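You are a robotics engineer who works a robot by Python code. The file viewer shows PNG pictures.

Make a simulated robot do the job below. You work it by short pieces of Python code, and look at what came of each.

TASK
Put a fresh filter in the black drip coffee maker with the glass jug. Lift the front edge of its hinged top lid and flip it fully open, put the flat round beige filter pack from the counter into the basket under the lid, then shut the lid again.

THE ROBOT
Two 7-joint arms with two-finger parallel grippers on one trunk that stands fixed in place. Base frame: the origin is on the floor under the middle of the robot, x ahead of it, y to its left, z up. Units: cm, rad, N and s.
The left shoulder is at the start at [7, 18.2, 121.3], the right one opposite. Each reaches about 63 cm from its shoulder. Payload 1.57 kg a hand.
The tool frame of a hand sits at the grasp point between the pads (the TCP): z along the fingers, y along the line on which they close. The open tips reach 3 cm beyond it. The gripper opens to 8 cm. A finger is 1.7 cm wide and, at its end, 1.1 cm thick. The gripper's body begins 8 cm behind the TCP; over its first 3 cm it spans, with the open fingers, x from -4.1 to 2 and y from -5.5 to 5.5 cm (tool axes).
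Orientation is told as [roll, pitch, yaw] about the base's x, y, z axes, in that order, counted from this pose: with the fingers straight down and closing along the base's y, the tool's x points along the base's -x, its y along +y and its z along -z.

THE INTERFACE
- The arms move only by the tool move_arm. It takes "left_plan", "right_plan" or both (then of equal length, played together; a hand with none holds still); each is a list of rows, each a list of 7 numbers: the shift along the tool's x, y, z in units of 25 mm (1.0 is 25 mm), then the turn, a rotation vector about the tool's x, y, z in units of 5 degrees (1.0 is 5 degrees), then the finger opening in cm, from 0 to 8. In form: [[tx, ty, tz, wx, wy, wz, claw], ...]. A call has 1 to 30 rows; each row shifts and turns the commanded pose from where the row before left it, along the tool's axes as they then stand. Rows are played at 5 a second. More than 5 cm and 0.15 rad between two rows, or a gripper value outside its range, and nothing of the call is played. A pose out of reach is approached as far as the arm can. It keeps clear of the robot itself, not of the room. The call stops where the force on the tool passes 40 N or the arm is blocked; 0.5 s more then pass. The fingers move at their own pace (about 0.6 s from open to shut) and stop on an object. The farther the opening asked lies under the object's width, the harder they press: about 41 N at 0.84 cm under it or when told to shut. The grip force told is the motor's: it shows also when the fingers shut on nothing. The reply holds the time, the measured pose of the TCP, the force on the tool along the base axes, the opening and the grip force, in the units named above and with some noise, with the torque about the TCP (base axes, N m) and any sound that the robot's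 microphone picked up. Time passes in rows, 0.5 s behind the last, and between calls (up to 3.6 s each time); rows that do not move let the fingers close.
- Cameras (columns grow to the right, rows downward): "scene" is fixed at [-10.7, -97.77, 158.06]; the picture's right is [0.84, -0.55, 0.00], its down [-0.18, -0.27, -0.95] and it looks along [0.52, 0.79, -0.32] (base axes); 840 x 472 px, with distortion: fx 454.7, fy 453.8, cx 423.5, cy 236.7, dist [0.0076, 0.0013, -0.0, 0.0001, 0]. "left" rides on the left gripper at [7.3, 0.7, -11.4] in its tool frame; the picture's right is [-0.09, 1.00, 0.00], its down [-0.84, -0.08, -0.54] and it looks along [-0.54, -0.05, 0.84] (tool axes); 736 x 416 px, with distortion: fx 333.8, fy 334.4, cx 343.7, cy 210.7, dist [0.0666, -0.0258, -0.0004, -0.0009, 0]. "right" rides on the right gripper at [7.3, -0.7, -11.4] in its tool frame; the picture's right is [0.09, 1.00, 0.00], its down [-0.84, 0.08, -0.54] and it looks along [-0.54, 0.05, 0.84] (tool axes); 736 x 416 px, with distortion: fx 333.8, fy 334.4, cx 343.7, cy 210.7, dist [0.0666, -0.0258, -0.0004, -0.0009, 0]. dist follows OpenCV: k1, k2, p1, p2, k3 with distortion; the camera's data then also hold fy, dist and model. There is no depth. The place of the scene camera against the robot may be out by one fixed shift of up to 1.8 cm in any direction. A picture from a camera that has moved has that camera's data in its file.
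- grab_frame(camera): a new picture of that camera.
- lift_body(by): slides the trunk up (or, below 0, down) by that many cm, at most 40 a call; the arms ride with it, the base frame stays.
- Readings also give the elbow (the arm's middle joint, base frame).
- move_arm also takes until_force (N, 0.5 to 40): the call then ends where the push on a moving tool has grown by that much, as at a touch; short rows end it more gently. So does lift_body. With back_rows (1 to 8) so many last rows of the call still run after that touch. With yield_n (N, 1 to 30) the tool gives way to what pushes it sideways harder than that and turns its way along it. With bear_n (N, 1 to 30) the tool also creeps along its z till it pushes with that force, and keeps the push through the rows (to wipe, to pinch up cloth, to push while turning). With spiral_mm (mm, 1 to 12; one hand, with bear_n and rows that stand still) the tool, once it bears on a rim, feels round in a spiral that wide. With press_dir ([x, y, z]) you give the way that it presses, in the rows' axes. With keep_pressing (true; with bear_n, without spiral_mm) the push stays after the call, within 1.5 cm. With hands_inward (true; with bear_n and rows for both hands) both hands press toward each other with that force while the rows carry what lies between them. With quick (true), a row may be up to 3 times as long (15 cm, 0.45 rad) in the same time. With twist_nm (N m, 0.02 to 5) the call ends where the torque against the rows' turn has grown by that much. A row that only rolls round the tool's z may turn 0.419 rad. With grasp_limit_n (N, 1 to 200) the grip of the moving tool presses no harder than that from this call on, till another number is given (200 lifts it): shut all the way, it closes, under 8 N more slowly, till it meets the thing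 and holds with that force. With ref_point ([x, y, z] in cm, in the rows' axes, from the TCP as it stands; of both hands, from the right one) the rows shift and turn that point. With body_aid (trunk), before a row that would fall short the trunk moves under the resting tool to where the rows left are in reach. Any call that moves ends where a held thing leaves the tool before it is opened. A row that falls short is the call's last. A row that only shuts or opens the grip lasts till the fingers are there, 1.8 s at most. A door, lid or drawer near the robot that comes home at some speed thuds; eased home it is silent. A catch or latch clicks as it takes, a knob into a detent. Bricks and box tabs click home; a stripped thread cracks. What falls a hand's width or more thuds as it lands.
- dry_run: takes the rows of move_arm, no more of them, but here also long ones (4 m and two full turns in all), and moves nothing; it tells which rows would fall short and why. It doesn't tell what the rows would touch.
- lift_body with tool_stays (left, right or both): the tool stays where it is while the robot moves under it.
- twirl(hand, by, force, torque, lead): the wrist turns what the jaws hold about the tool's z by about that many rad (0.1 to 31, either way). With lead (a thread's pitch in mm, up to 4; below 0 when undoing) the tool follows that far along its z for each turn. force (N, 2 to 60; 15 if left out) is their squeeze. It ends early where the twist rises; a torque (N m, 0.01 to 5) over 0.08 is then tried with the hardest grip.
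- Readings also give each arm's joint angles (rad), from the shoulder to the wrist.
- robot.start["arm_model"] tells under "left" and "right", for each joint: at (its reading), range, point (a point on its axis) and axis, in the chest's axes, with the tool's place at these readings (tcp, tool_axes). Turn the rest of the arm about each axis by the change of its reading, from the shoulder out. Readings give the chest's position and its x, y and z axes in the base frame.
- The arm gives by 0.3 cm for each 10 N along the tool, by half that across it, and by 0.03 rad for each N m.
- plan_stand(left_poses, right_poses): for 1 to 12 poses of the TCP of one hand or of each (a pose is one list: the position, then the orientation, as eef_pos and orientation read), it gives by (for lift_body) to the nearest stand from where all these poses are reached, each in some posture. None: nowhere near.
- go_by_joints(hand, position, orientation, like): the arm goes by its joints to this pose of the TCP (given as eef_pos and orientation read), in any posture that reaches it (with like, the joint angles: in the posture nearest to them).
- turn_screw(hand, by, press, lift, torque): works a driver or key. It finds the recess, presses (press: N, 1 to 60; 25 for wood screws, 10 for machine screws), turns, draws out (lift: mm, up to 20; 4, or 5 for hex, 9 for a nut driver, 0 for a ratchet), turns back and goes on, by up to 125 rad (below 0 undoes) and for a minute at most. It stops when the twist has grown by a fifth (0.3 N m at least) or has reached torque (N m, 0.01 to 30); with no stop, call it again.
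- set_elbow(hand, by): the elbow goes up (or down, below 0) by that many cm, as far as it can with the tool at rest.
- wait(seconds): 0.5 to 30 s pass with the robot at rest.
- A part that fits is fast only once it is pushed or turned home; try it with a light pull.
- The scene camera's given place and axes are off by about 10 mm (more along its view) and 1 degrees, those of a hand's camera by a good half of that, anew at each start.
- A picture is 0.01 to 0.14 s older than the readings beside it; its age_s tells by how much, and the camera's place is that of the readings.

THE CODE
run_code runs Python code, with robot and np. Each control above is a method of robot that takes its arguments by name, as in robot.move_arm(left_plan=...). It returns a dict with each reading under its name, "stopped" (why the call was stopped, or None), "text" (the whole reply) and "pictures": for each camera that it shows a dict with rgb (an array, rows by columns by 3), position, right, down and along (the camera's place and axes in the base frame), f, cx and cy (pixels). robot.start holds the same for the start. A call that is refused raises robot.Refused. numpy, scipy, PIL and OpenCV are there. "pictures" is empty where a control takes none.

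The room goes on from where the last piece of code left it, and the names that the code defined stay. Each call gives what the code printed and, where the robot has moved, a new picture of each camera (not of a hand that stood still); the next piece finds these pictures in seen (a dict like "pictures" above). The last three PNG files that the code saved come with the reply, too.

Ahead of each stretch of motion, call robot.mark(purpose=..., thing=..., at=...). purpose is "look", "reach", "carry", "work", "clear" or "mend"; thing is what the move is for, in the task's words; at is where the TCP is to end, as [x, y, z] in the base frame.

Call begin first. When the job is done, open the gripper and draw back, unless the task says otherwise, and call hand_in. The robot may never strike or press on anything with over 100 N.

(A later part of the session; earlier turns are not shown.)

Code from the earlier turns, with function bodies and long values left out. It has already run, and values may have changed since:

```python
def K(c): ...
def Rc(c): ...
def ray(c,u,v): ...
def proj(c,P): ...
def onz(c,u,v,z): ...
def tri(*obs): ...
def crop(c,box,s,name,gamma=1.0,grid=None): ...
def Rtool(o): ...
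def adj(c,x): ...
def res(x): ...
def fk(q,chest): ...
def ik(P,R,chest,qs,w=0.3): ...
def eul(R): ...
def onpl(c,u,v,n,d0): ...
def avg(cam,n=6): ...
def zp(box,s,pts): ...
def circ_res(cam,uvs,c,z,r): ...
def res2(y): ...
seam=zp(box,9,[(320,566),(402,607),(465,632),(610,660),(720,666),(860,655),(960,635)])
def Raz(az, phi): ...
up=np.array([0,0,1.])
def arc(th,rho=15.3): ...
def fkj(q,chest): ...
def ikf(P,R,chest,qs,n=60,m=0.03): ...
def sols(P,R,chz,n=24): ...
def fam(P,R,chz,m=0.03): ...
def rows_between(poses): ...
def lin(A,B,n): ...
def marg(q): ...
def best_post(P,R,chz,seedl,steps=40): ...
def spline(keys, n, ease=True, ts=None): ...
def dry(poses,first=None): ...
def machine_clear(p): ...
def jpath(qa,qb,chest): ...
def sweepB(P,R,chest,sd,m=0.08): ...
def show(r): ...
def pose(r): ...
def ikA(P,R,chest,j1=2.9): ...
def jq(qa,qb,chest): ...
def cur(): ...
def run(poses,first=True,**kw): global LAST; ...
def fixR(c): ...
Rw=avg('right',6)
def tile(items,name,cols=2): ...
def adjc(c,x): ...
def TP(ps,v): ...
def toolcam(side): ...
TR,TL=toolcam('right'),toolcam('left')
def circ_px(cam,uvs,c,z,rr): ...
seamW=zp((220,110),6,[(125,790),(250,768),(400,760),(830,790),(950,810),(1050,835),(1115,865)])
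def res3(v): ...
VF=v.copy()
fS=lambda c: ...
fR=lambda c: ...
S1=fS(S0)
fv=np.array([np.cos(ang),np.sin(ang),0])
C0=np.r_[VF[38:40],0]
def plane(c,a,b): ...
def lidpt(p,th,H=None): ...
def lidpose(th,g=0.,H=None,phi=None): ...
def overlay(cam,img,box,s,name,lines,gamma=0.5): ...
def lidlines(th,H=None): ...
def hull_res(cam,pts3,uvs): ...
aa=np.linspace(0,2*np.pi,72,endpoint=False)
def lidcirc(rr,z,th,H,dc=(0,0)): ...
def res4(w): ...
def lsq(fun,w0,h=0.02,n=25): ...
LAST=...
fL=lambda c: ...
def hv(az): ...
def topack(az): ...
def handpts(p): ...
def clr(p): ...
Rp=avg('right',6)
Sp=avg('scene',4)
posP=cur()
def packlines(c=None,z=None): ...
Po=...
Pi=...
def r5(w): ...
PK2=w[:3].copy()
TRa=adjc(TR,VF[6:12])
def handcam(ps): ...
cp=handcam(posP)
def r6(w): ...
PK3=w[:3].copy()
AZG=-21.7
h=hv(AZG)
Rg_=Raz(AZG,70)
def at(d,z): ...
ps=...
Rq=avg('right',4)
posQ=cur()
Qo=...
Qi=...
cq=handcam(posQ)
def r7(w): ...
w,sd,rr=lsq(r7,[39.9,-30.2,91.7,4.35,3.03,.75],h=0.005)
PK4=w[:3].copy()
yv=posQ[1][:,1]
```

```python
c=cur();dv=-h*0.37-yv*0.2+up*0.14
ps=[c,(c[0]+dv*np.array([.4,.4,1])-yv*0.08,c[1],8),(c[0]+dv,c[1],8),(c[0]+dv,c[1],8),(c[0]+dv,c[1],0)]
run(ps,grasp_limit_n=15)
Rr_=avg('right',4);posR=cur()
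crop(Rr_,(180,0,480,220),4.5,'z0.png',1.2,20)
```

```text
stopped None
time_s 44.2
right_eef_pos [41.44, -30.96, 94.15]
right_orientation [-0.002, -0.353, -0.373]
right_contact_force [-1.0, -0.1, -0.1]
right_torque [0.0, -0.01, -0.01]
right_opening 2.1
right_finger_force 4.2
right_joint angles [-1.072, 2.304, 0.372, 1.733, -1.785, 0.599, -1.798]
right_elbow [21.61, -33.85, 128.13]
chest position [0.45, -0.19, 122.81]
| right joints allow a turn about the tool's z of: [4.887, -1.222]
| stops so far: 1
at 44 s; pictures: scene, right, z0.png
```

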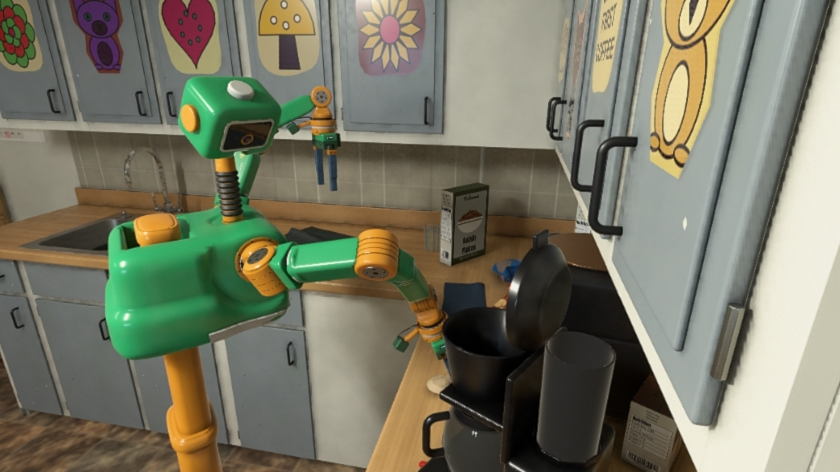

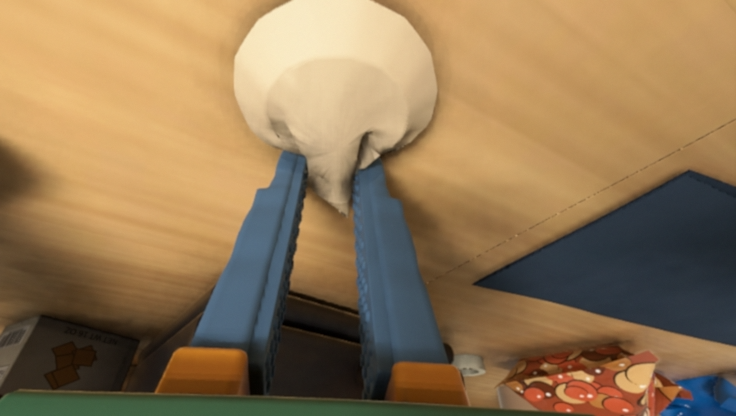

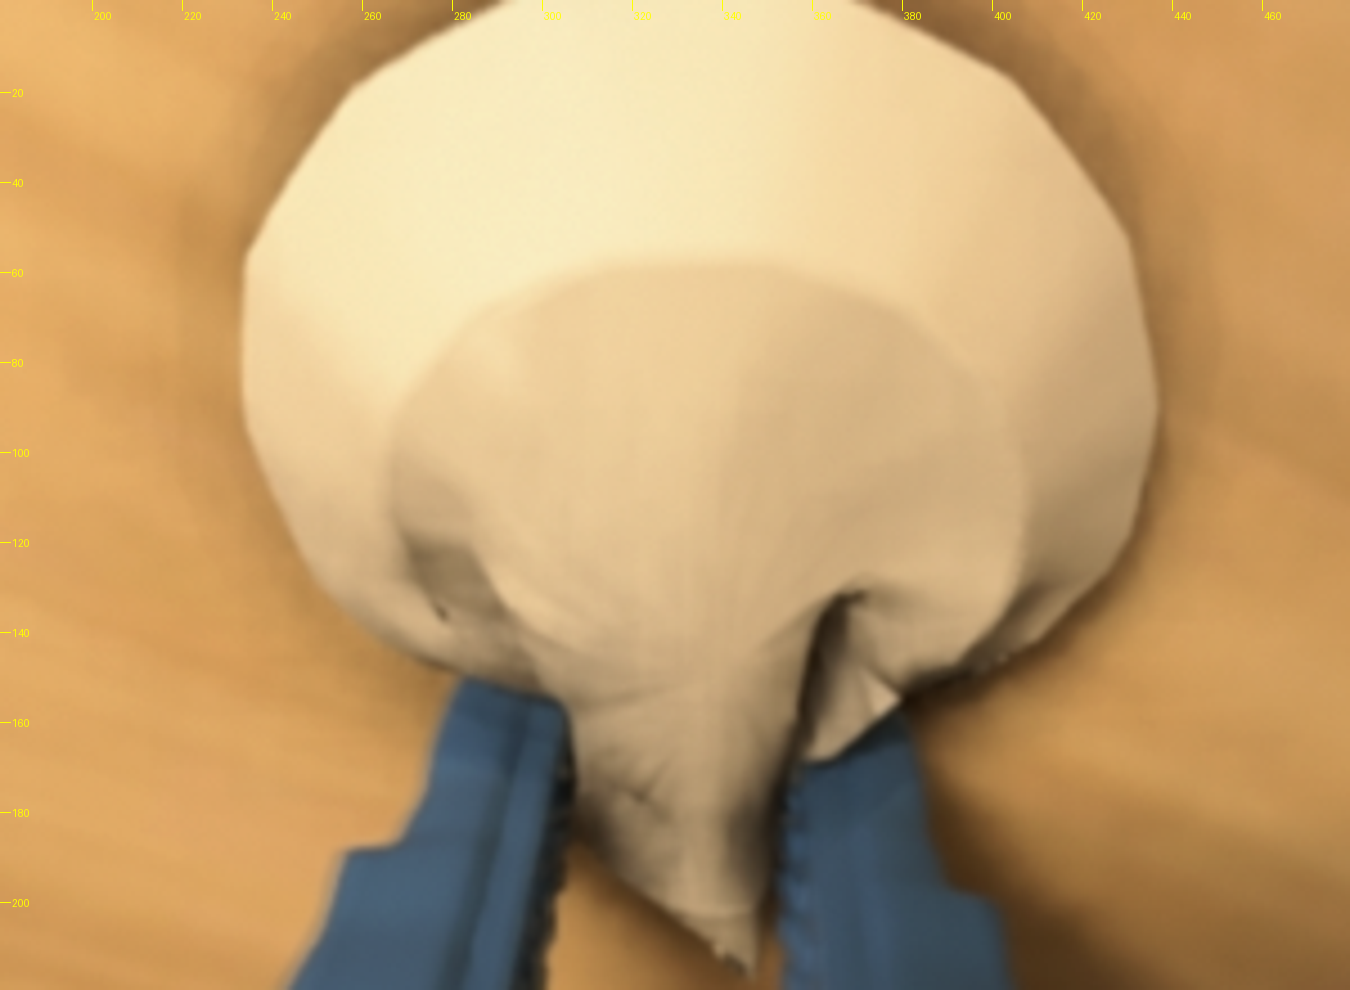

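```python
print(LAST['text'])
f=robot.grab_frame(camera='right');print(f['text'])
LAST=robot.wait(seconds=0.5);show(LAST)
Rr2=avg('right',3);crop(Rr2,(180,0,480,240),4.5,'z0.png',1.2,20)
Sr=avg('scene',4);crop(Sr,(390,320,490,410),10,'z1.png',.8,10)
```

```text
time_s: 44.2
left_eef_pos: [33.64, 18.16, 131.12]
left_orientation: [-0.001, -0.001, 0.003]
left_contact_force: [-0.7, 0.1, -0.5]
left_mean force: [-0.03, 0.03, -0.03]
left_torque: [0.0, -0.03, -0.01]
left_opening: 8.0
left_finger_force: 0.1
left_joint angles: [2.761, 0.304, -2.459, 0.955, 2.623, -2.0, 0.361]
left_elbow: [16.72, 23.4, 141.83]
right_eef_pos: [41.44, -30.96, 94.15]
right_orientation: [-0.002, -0.353, -0.373]
right_contact_force: [-1.0, -0.1, -0.1]
right_mean force: [0.03, 0.07, 0.53]
right_torque: [0.0, -0.01, -0.01]
right_opening: 2.1
right_finger_force: 4.2
right_joint angles: [-1.072, 2.304, 0.372, 1.733, -1.785, 0.599, -1.798]
right_elbow: [21.61, -33.85, 128.13]
right joints allow a turn about the tool's z of: [4.887, -1.222]
trunk travel left (down, up): [-86.6, 7.4]
chest position: [0.45, -0.19, 122.81]
chest axes: [[1.0, 0.0, -0.0023], [0.0, 1.0, 0.0007], [0.0023, -0.0007, 1.0]]
stops so far: 1
taken
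stopped None
time_s 45.0
right_eef_pos [41.44, -30.96, 94.11]
right_orientation [0.001, -0.348, -0.377]
right_contact_force [-0.1, -0.9, -0.1]
right_torque [0.02, -0.04, -0.03]
right_opening 1.47
right_finger_force 6.4
right_joint angles [-1.072, 2.304, 0.372, 1.73, -1.773, 0.597, -1.808]
right_elbow [21.61, -33.85, 128.13]
chest position [0.47, -0.19, 122.81]
| stops so far: 1
at 48 s; pictures: scene, right, z0.png, z1.png
```

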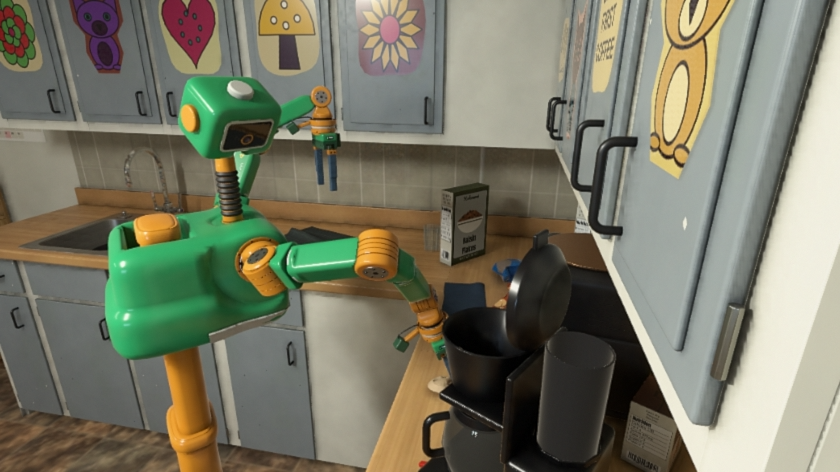

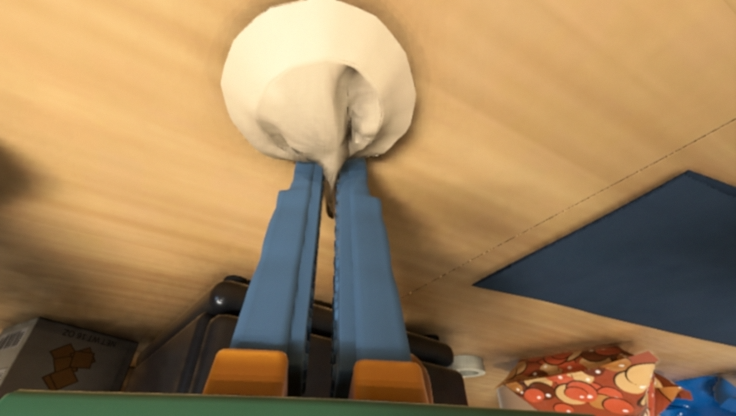

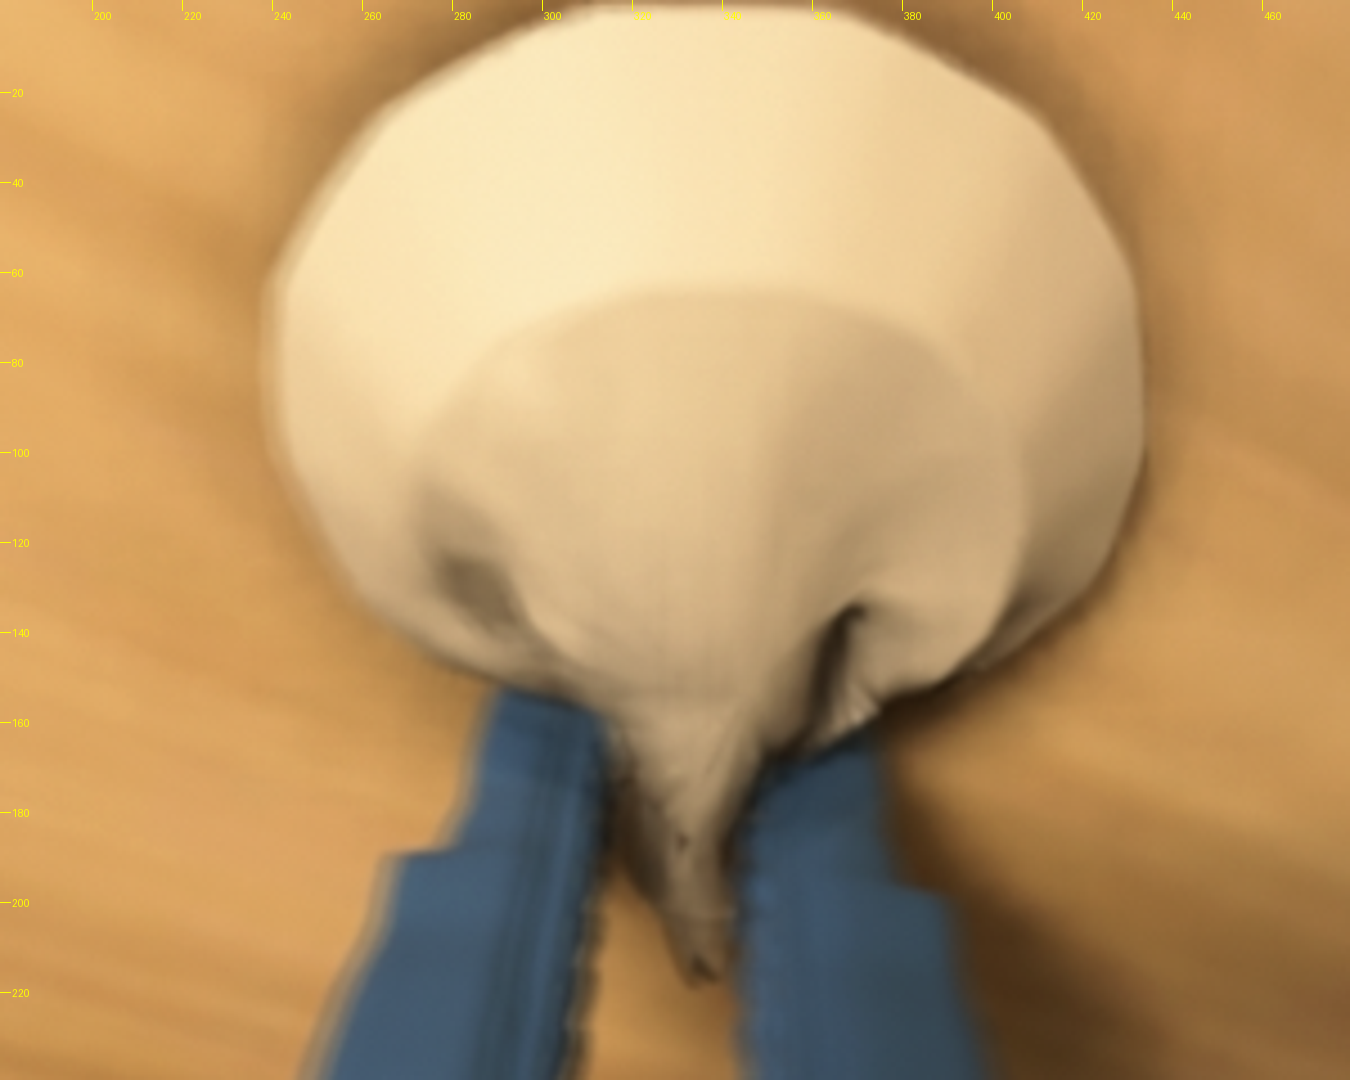

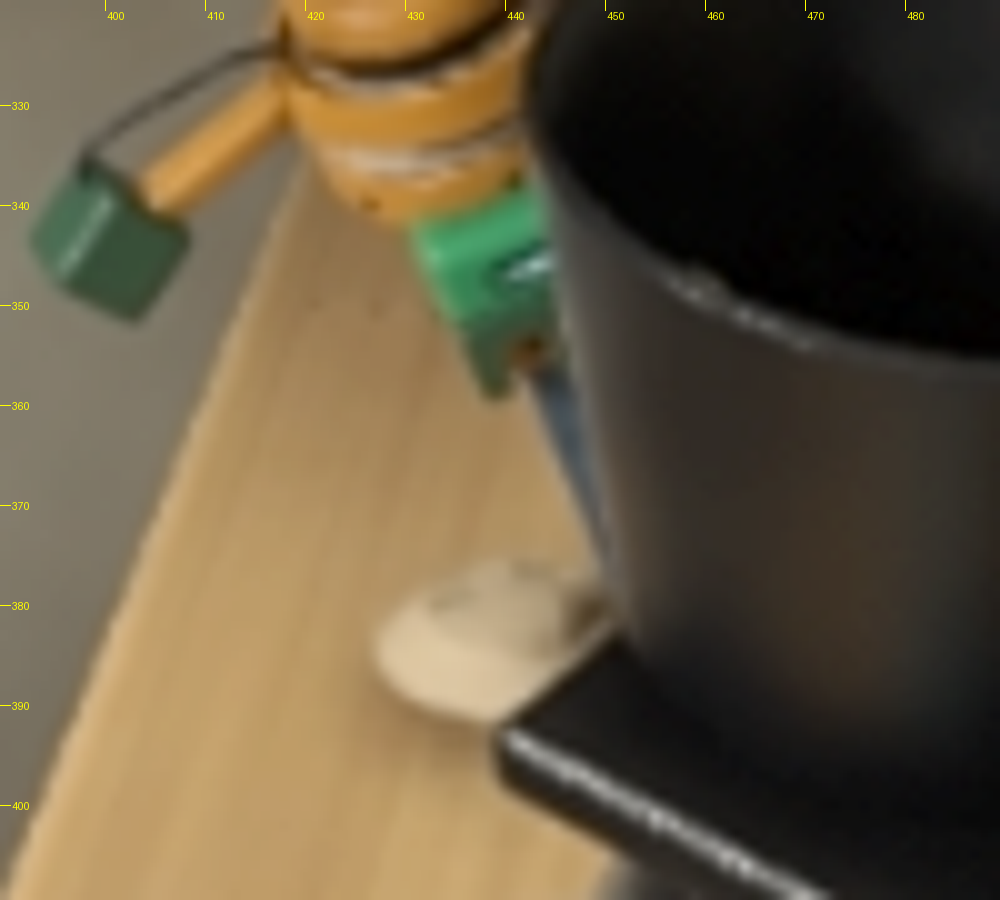

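```python
c=cur();c=(c[0],c[1],0)
BT=C0+hv(-58)*1.5+up*117.5
robot.mark(purpose='carry',thing='filter pack',at=BT.tolist())
ps=[(c[0]+up*z_-h*d_,c[1],0) for z_,d_ in((0,0),(.5,0),(1.5,.1),(3,.3),(4.7,.6),(6,.8))]
run(ps,first=False)
Rs=avg('right',3);posS=cur();crop(Rs,(180,0,480,240),4.5,'z0.png',1.2,20)
Ss=avg('scene',4);crop(Ss,(390,300,490,410),10,'z1.png',.8,10)
La2=avg('left',4);crop(La2,(0,0,200,220),5,'z2.png',1,20)
```

```text
stopped None
time_s 49.5
right_eef_pos [40.9, -30.75, 100.17]
right_orientation [0.003, -0.348, -0.377]
right_contact_force [-1.0, 0.0, 0.3]
right_torque [-0.02, -0.03, 0.0]
right_opening 0.43
right_finger_force 15.7
right_joint angles [-0.792, 2.243, 0.339, 1.854, -1.618, 0.761, -1.951]
right_elbow [18.77, -34.91, 131.1]
chest position [0.46, -0.19, 122.81]
| right joints allow a turn about the tool's z of: [4.887, -1.047]
| stops so far: 1
at 49 s; pictures: scene, right, z0.png, z1.png, z2.png
```

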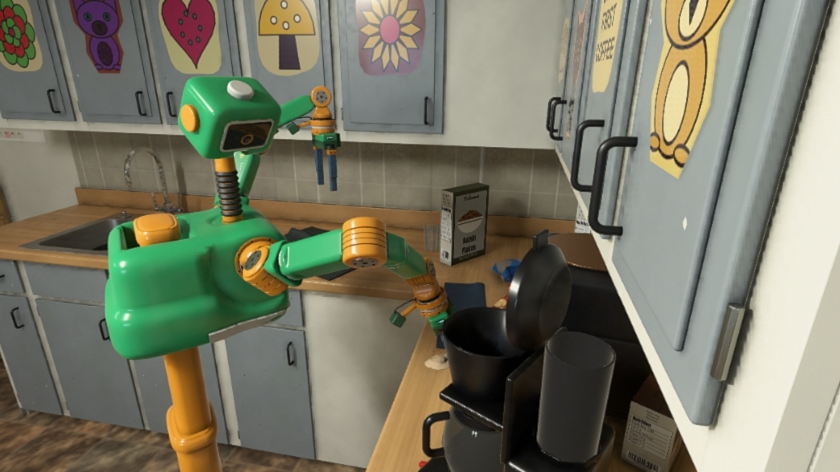

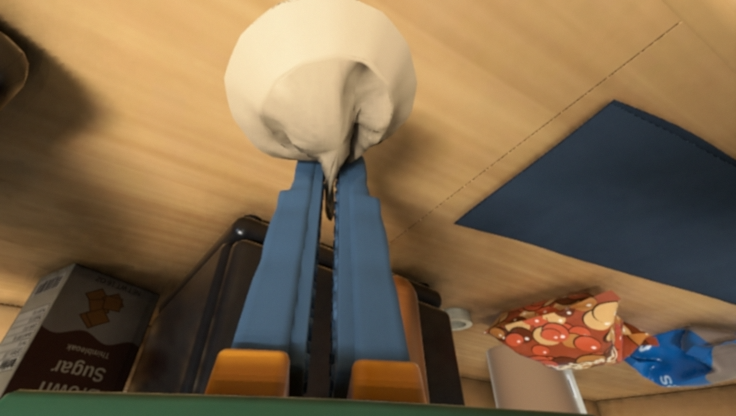

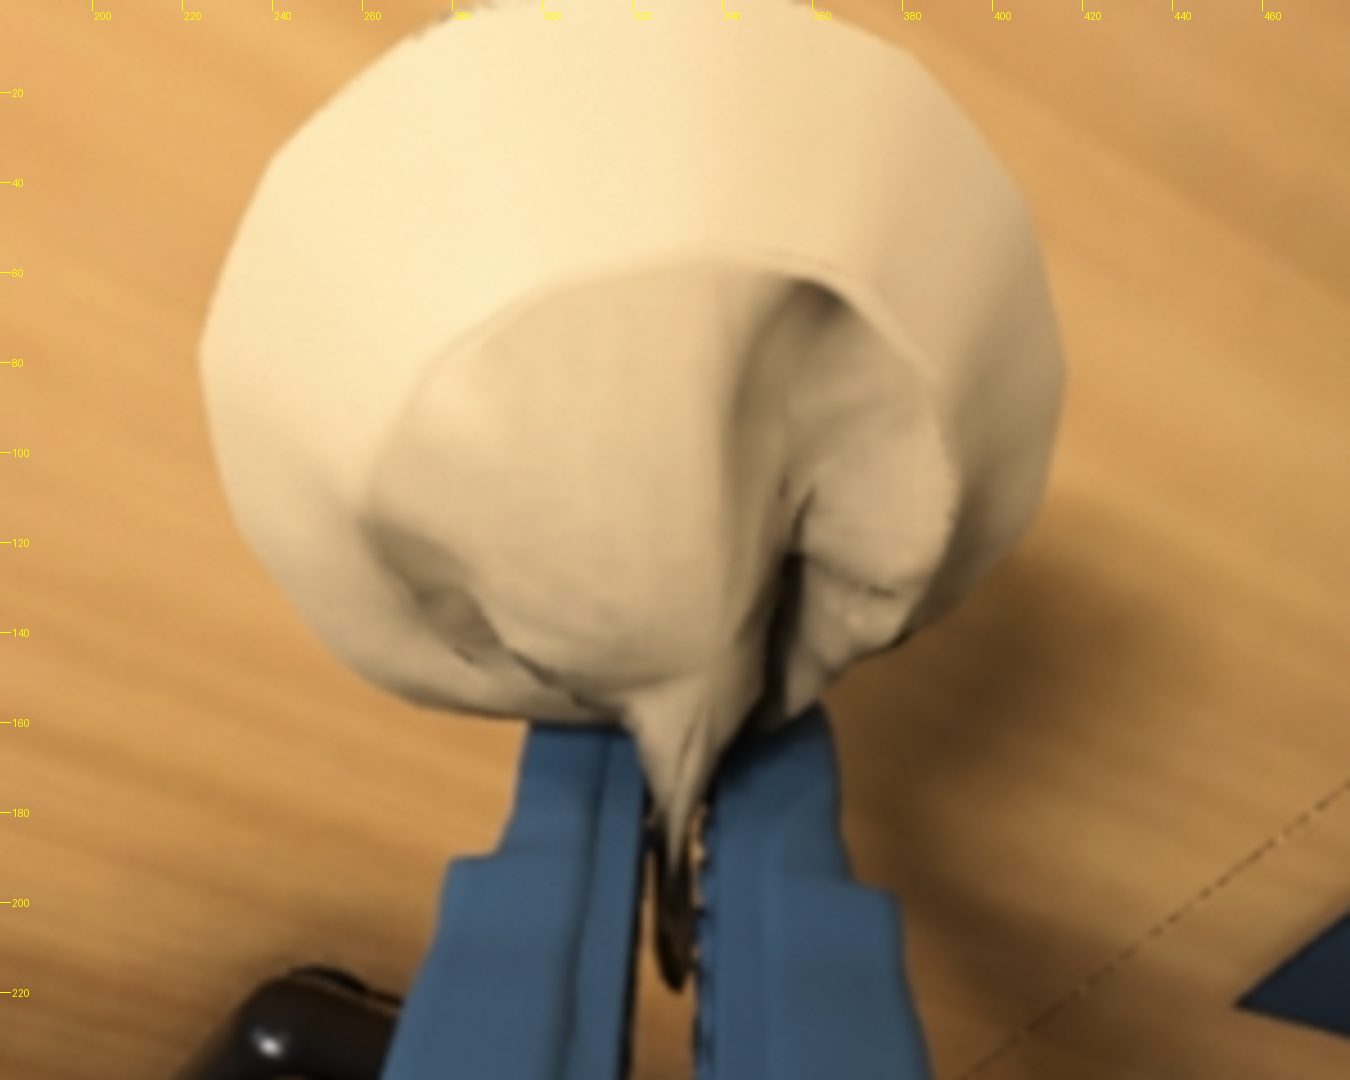

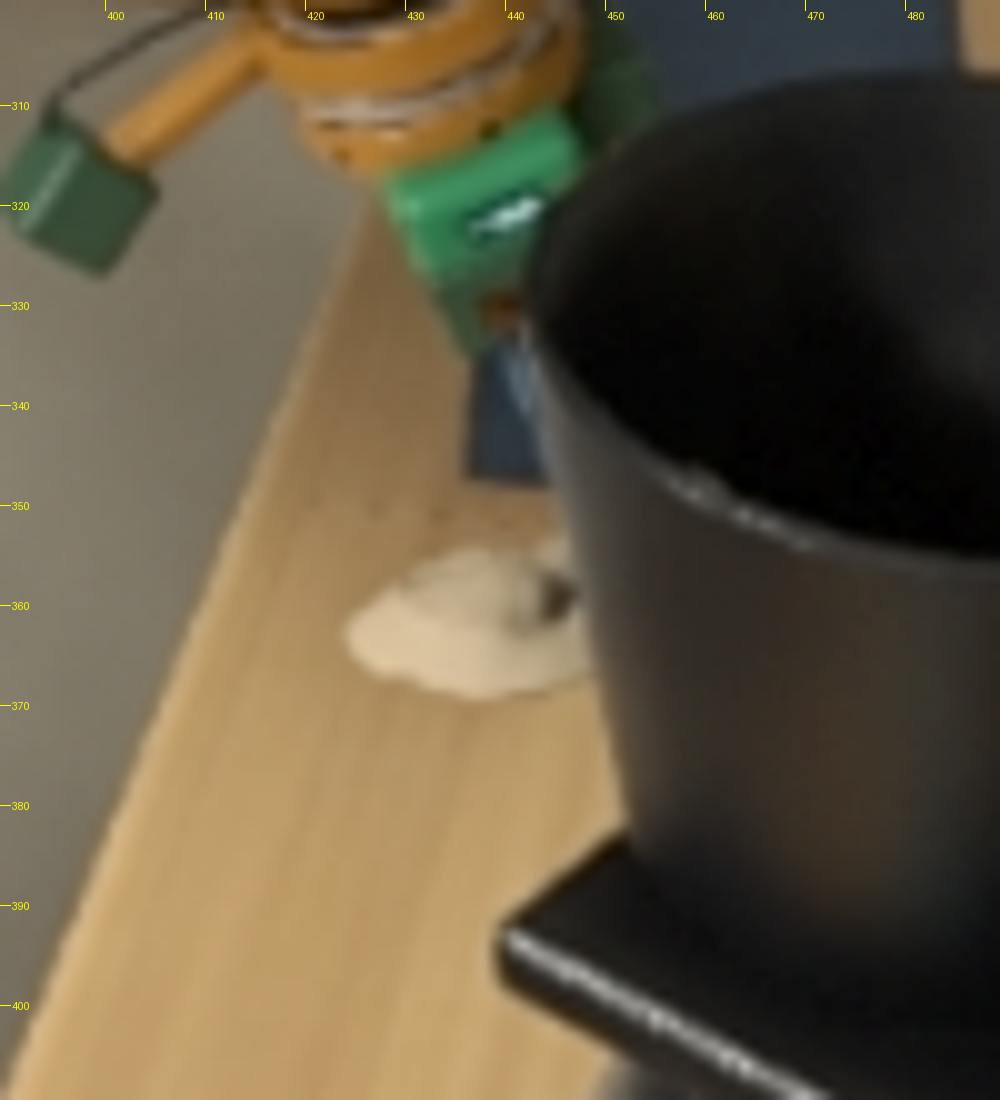

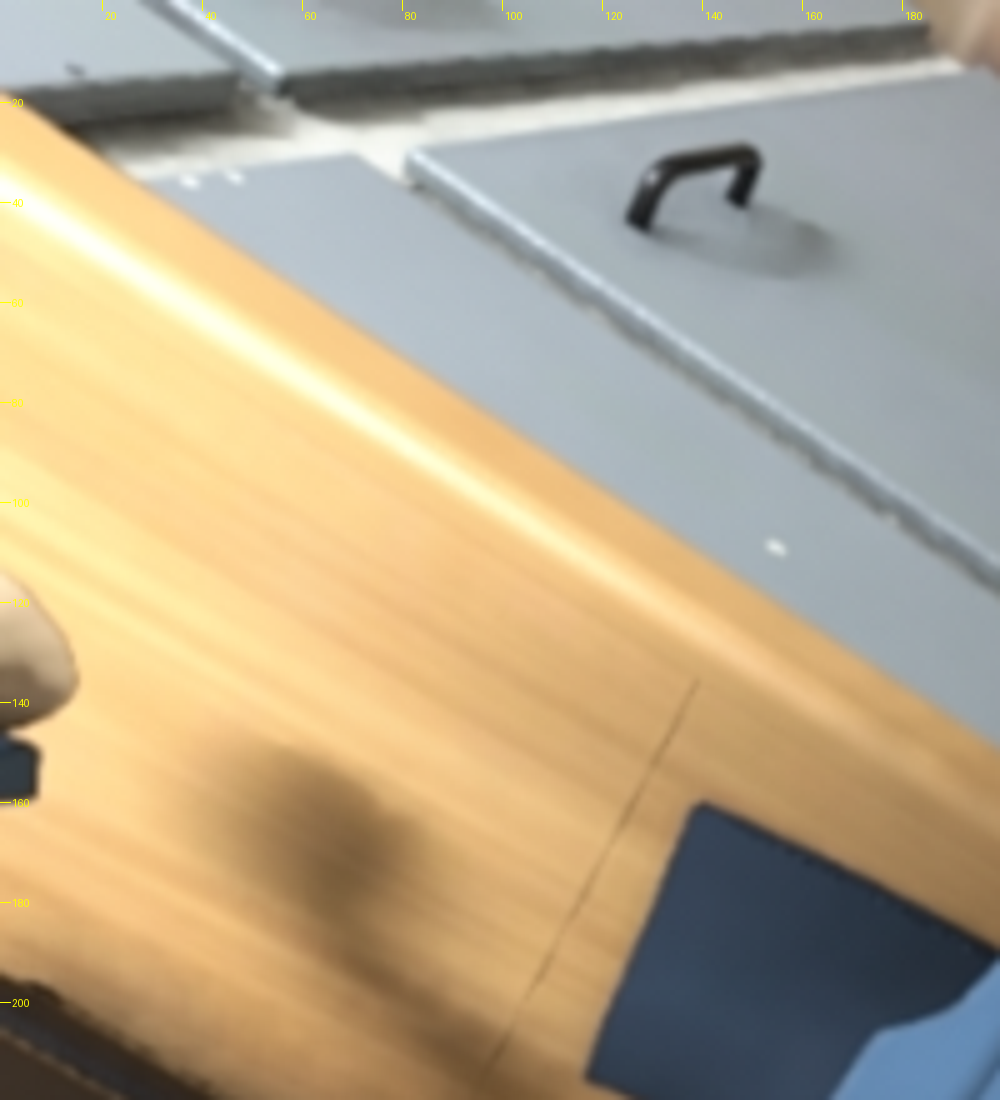

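```python
bsW=zp((220,110),6,[(105,790),(165,610),(215,470),(280,300),(1130,850),(1085,620),(1055,420)])
bbW=zp((220,110),6,[(420,112),(520,87),(640,80),(760,97),(870,128)])
bsS=zp((430,295),10,[(150,490),(175,620),(200,750),(222,865)]);brS=zp((430,295),10,[(131,330),(185,215),(300,145),(450,120),(700,135)])
def cone(w):
    return np.vstack([np.c_[w[0]+rr*np.cos(aa),w[1]+rr*np.sin(aa),np.full(len(aa),z)] for rr,z in((w[2],w[3]),(w[4],w[5]))])
def r8(w): return np.r_[hull_res(fR(Rw),cone(w),bsW+bbW)/1.2,hull_res(S1,cone(w),bsS+brS)/.7,circ_px(S1,seam,w[:2],w[3],w[2])/.7,circ_px(fR(Rw),seamW,w[:2],w[3],w[2])/1.2]
wb,sd,rr=lsq(r8,[30.1,-54.3,7.3,121,5.6,111]);print(wb,sd,np.abs(rr).max())
CB=np.r_[wb[:2],0];AZB=-58;hb=hv(AZB)
c=cur()
keysC=[[*c[0],AZG,70,0],[38,-32.5,114,-27,66,0],[34.5,-38.5,126.5,-40,56,0],[*(CB-hb*5.5+up*130),-52,53,0],[*(CB+hb*1.0+up*127.6),AZB,56,0]]
psC=spline(keysC,20)
def packpts(p):
    a=np.linspace(0,2*np.pi,12,endpoint=False);R70=Raz(0,70)
    Q=np.c_[-2.4+3.8*np.cos(a),3.6*np.sin(a),-3.1+np.minimum(0,np.cos(a))*0.9]
    return p[0]+(Q@R70)@p[1].T
def clrP(p):
    Q=np.vstack([packpts(p),handpts(p)]);d=Q-CB;rh=np.hypot(d[:,0],d[:,1])
    return round(float(np.hypot(np.maximum(rh-7.4,0),np.maximum(Q[:,2]-121,0)).min()),1),round(float((d@fv)[Q[:,2]<139].min()+6.8),1)
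print([clrP(p) for p in psC])
psD=spline([keysC[-1],[*(CB+hb*1.1+up*122),AZB,63,0],[*(CB+hb*0.9+up*116.5),AZB,70,0]],8)
print(dry(psC+psD[1:],c))
```

```text
[ 30.15 -54.27   7.39 121.     5.5  111.35] [0.04 0.05 0.04 0.03 0.08 0.08] 1.879943520250343
[(13.0, 21.2), (12.7, 21.3), (12.3, 21.3), (11.8, 21.3), (11.3, 21.3), (10.8, 21.2), (10.4, 21.1), (10.7, 20.8), (11.1, 20.5), (9.9, 20.1), (8.4, 19.5), (6.8, 18.2), (5.6, 16.8), (5.3, 15.2), (5.5, 13.4), (5.3, 11.6), (4.6, 9.8), (3.4, 7.9), (2.4, 6.1), (1.8, 4.5), (1.2, 3.2)]
every row is in reach
at 49 s; pictures: scene
```

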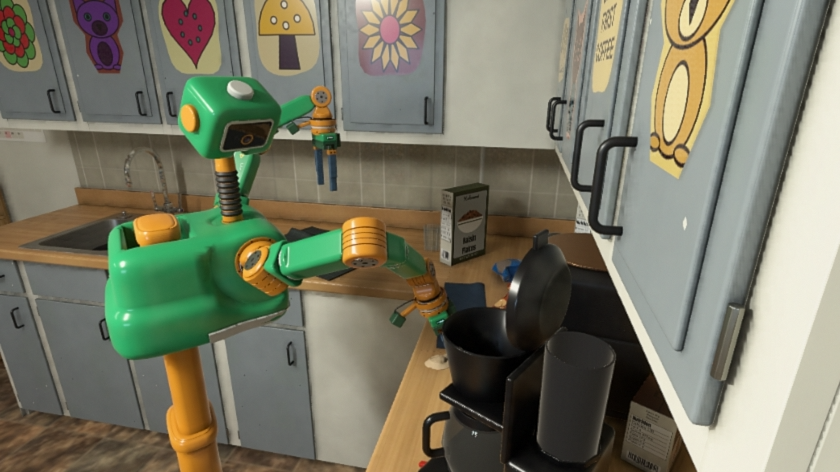

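```python
robot.mark(purpose='carry',thing='filter pack',at=psD[-1][0].tolist())
psC=[(p[0],p[1],0) for p in psC]
run(psC)
Rb=avg('right',4);Sb=avg('scene',4);posB=cur()
def basketlines(): 
    a=np.linspace(0,2*np.pi,61)
    return [np.c_[CB[0]+rr*np.cos(a),CB[1]+rr*np.sin(a),np.full(61,z)] for rr,z in((7.1,121),(5.25,111.7))]
overlay(S1,Sb,(410,220,590,380),7,'z0.png',basketlines(),.55);crop(Rb,(120,0,540,260),3,'z1.png',.6,20)
```

```text
stopped None
time_s 54.1
right_eef_pos [30.34, -54.97, 127.66]
right_orientation [-0.002, -0.598, -1.011]
right_contact_force [0.6, -0.2, -0.7]
right_torque [-0.02, 0.03, -0.02]
right_opening 0.43
right_finger_force 15.5
right_joint angles [0.075, 2.147, 0.173, 1.059, -1.487, 1.543, -2.587]
right_elbow [8.4, -36.55, 135.07]
chest position [0.03, -0.2, 122.7]
| right joints allow a turn about the tool's z of: [5.585, -0.349]
| stops so far: 1
at 54 s; pictures: scene, right, z0.png, z1.png
```

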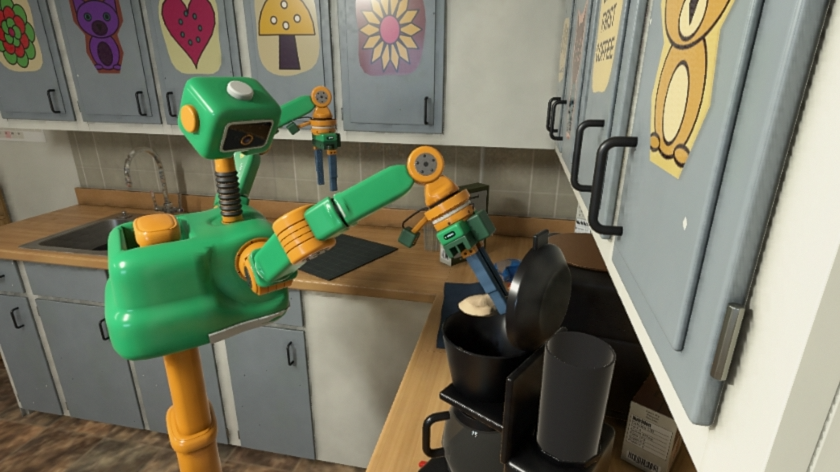

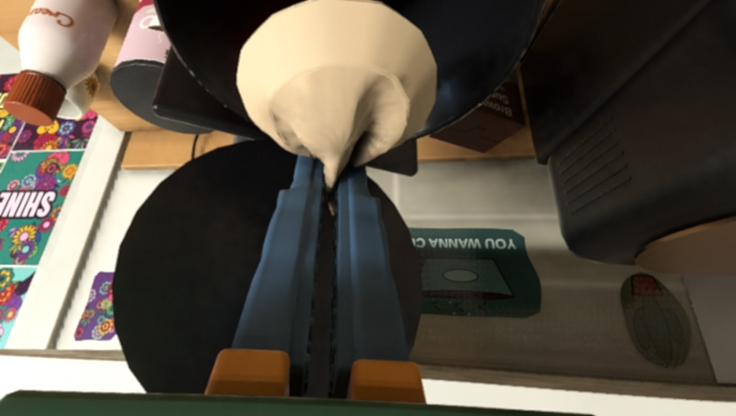

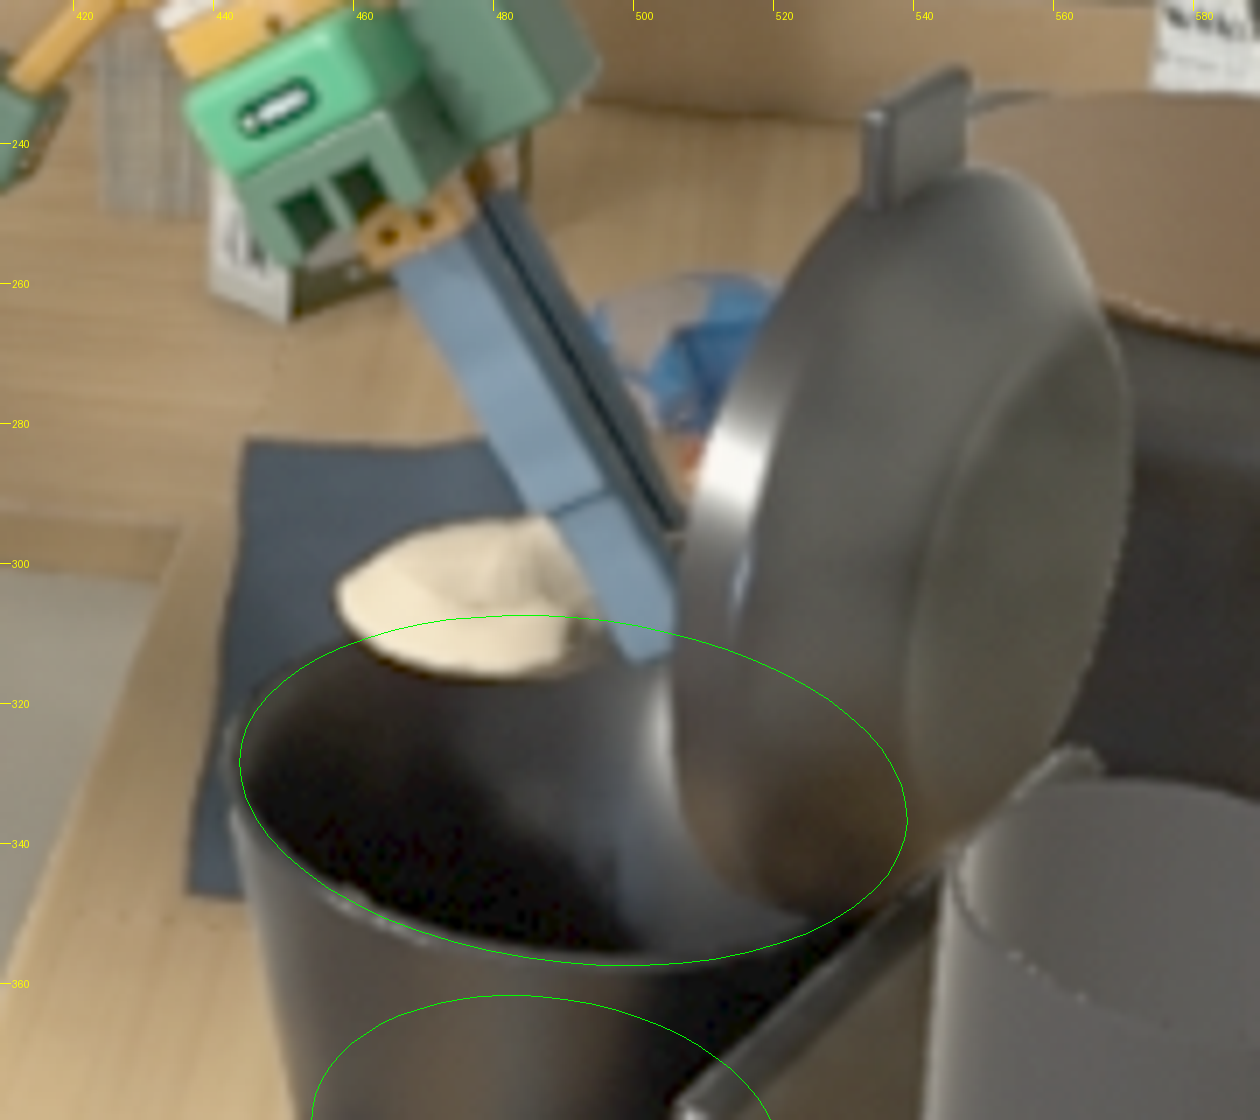

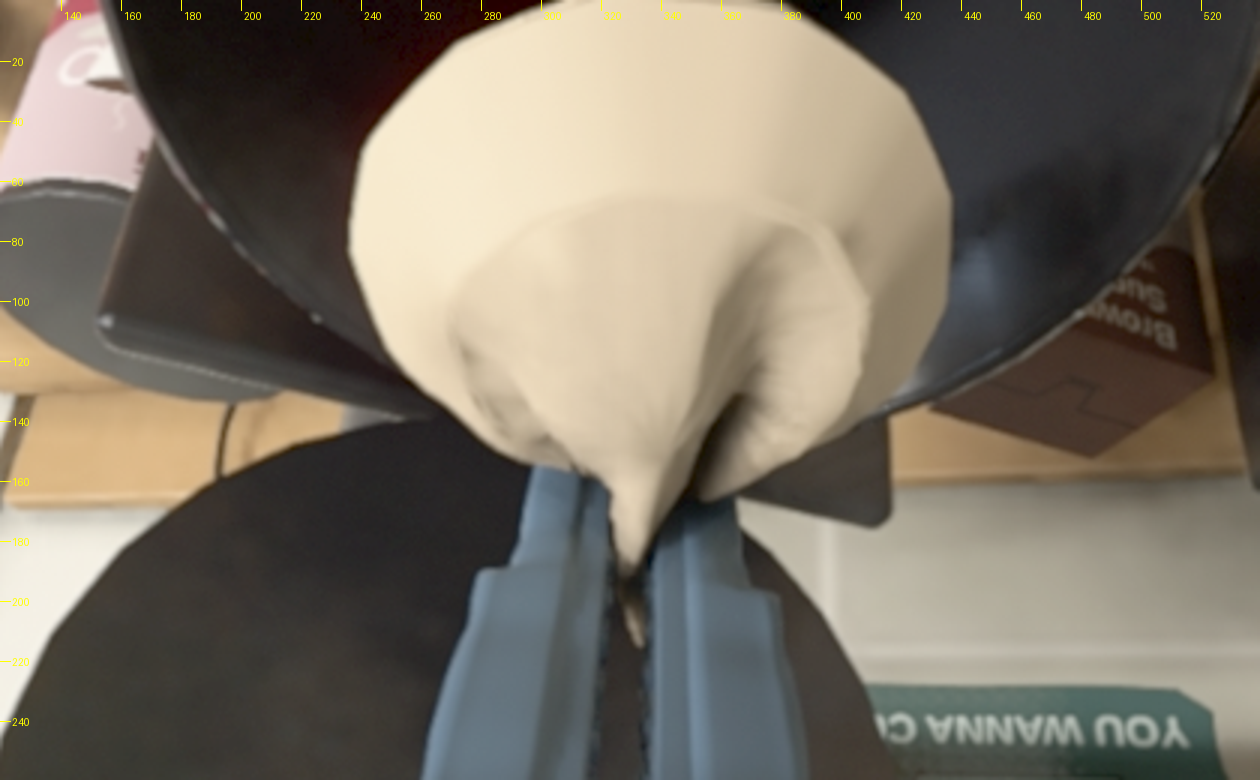

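```python
c=cur()
psD=spline([[*c[0],AZB,56,0],[*(CB+hb*0.9+up*122),AZB,63,0],[*(CB+hb*0.85+up*118.3),AZB,68,0]],6,ease=False)
psD2=spline([[*(CB+hb*0.85+up*118.3),AZB,68,0],[*(CB+hb*0.85+up*115.8),AZB,70,0]],5,ease=False)
ps=[(p[0],p[1],0) for p in psD+psD2[1:]]
print(dry(ps,c))
robot.mark(purpose='carry',thing='filter pack',at=ps[-1][0].tolist())
run(ps,until_force=4)
Rd=avg('right',4);Sd=avg('scene',4);posD=cur()
print((posD[0]-CB)@np.c_[hb,posD[1][:,1],up])
overlay(S1,Sd,(400,240,580,400),7,'z0.png',basketlines(),.55);overlay(handcam(posD),Rd,(60,0,620,330),2.4,'z1.png',basketlines(),.55)
```

```text
every row is in reach
stopped None
time_s 60.1
right_eef_pos [30.72, -54.98, 115.97]
right_orientation [-0.001, -0.351, -1.013]
right_contact_force [-0.8, -0.1, 0.0]
right_torque [0.0, -0.02, -0.04]
right_opening 0.44
right_finger_force 14.7
right_joint angles [-0.072, 1.957, 0.103, 1.065, -1.433, 1.477, -2.576]
right_elbow [9.92, -38.28, 130.85]
chest position [0.31, -0.15, 122.82]
| right joints allow a turn about the tool's z of: [5.585, -0.349]
| stops so far: 1
[  0.9   -0.   115.97]
at 60 s; pictures: scene, right, z0.png, z1.png
```

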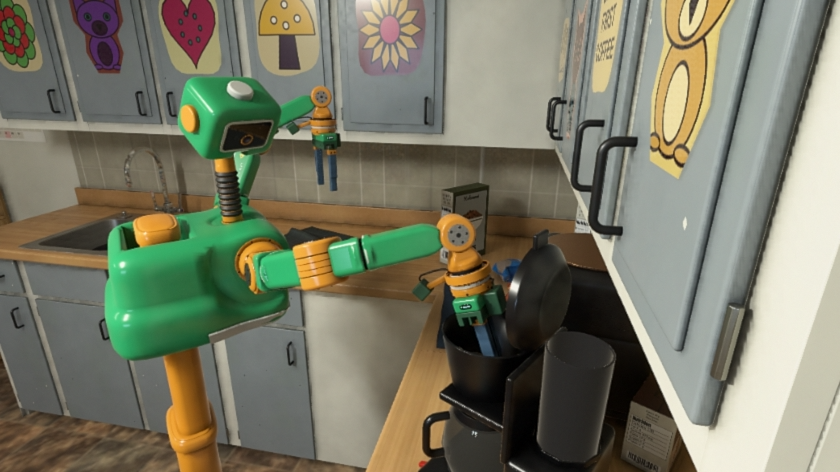

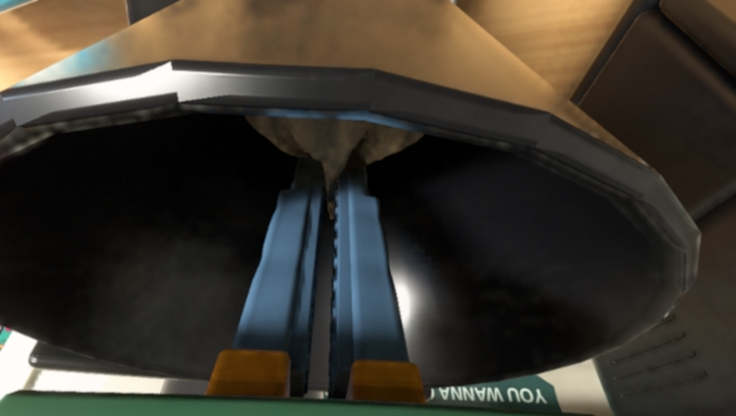

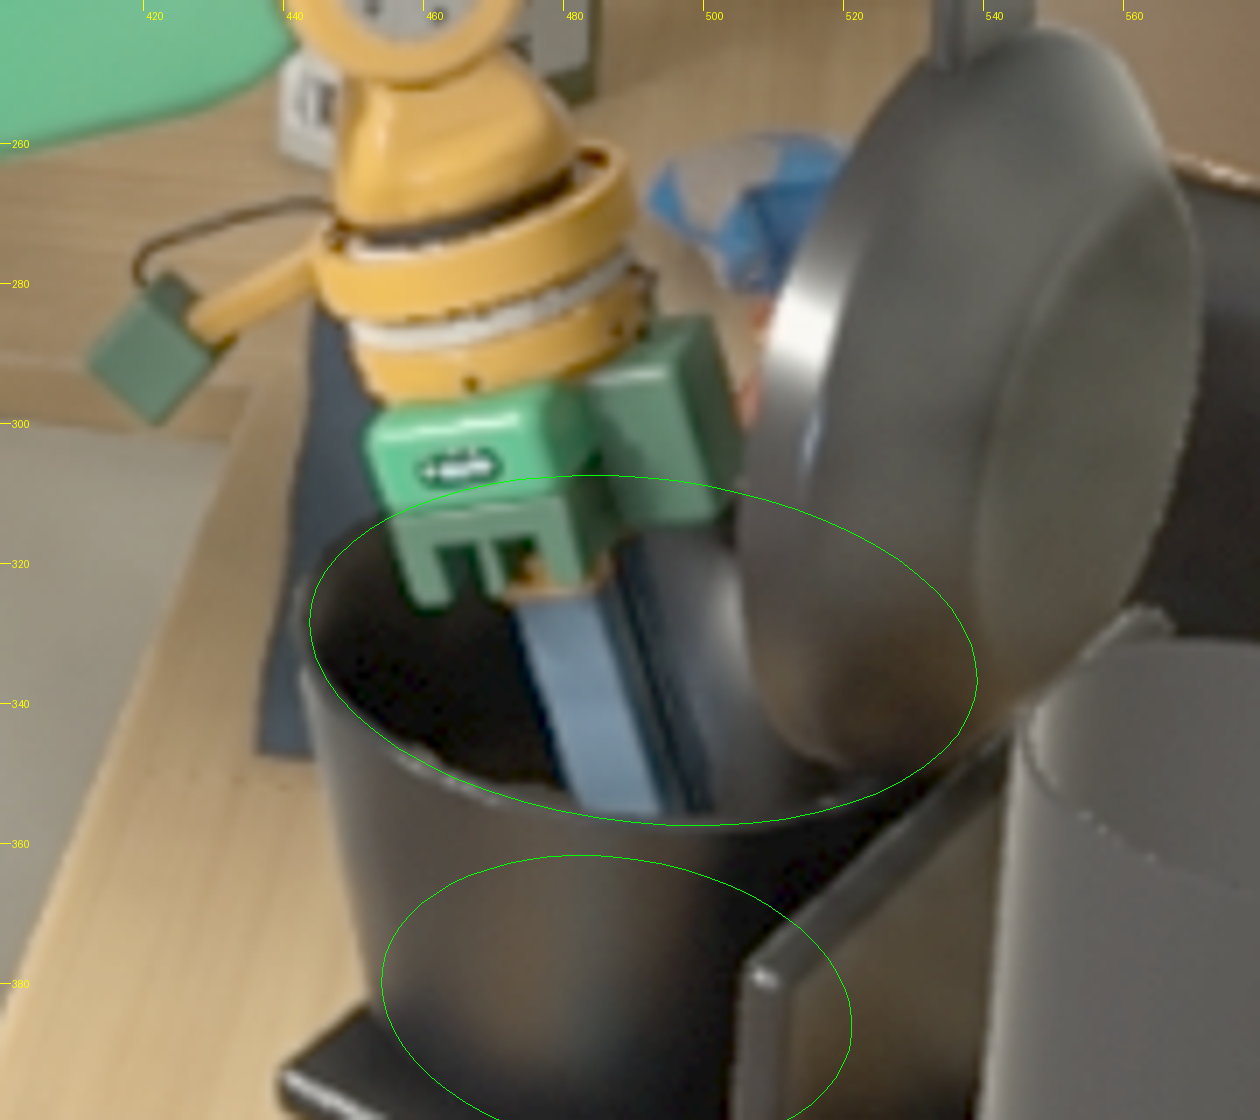

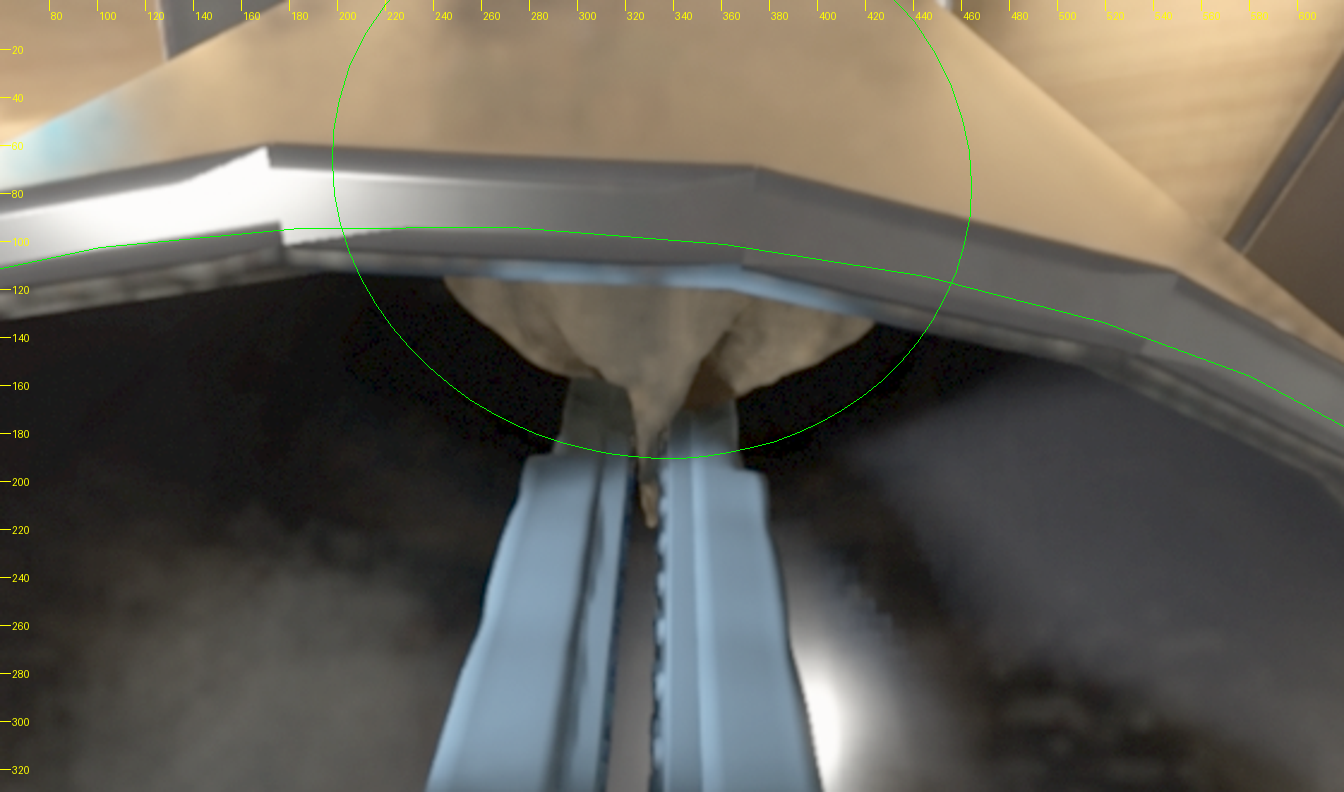

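```python
c=cur()
def bp(off,z,phi,g): return (CB+hb*off+up*z,Raz(AZB,phi),g)
z0=c[0][2]
ps=[c,(c[0],c[1],1.8),(c[0],c[1],3.4),(c[0],c[1],5.0),(c[0],c[1],6.3),bp(.9,z0+.6,70,6.8),bp(.9,z0+1.5,70,7.4),bp(.85,z0+2.5,69.5,8),bp(.8,z0+3.6,68.5,8),bp(.7,z0+5,67,8),bp(.5,z0+6.4,65.5,8),bp(.3,z0+7.5,64,8)]
print(dry(ps))
robot.mark(purpose='clear',thing='filter pack',at=ps[-1][0].tolist())
run(ps)
Re=avg('right',6);Se=avg('scene',4);posE=cur()
overlay(S1,Se,(400,220,580,400),6,'z0.png',basketlines(),.55);overlay(handcam(posE),Re,(100,0,580,260),2.8,'z1.png',basketlines(),.5)
```

```text
every row is in reach
stopped None
time_s 64.0
right_eef_pos [30.37, -54.73, 122.86]
right_orientation [0.011, -0.422, -1.023]
right_contact_force [-0.4, 0.0, -20.7]
right_torque [1.01, 0.31, 0.03]
right_opening 7.03
right_finger_force 0.0
right_joint angles [-0.009, 2.1, 0.148, 1.005, -1.389, 1.574, -2.611]
right_elbow [9.25, -36.81, 133.79]
chest position [0.54, -0.55, 122.72]
| right joints allow a turn about the tool's z of: [5.76, -0.349]
| stops so far: 1
at 67 s; pictures: scene, right, z0.png, z1.png
```

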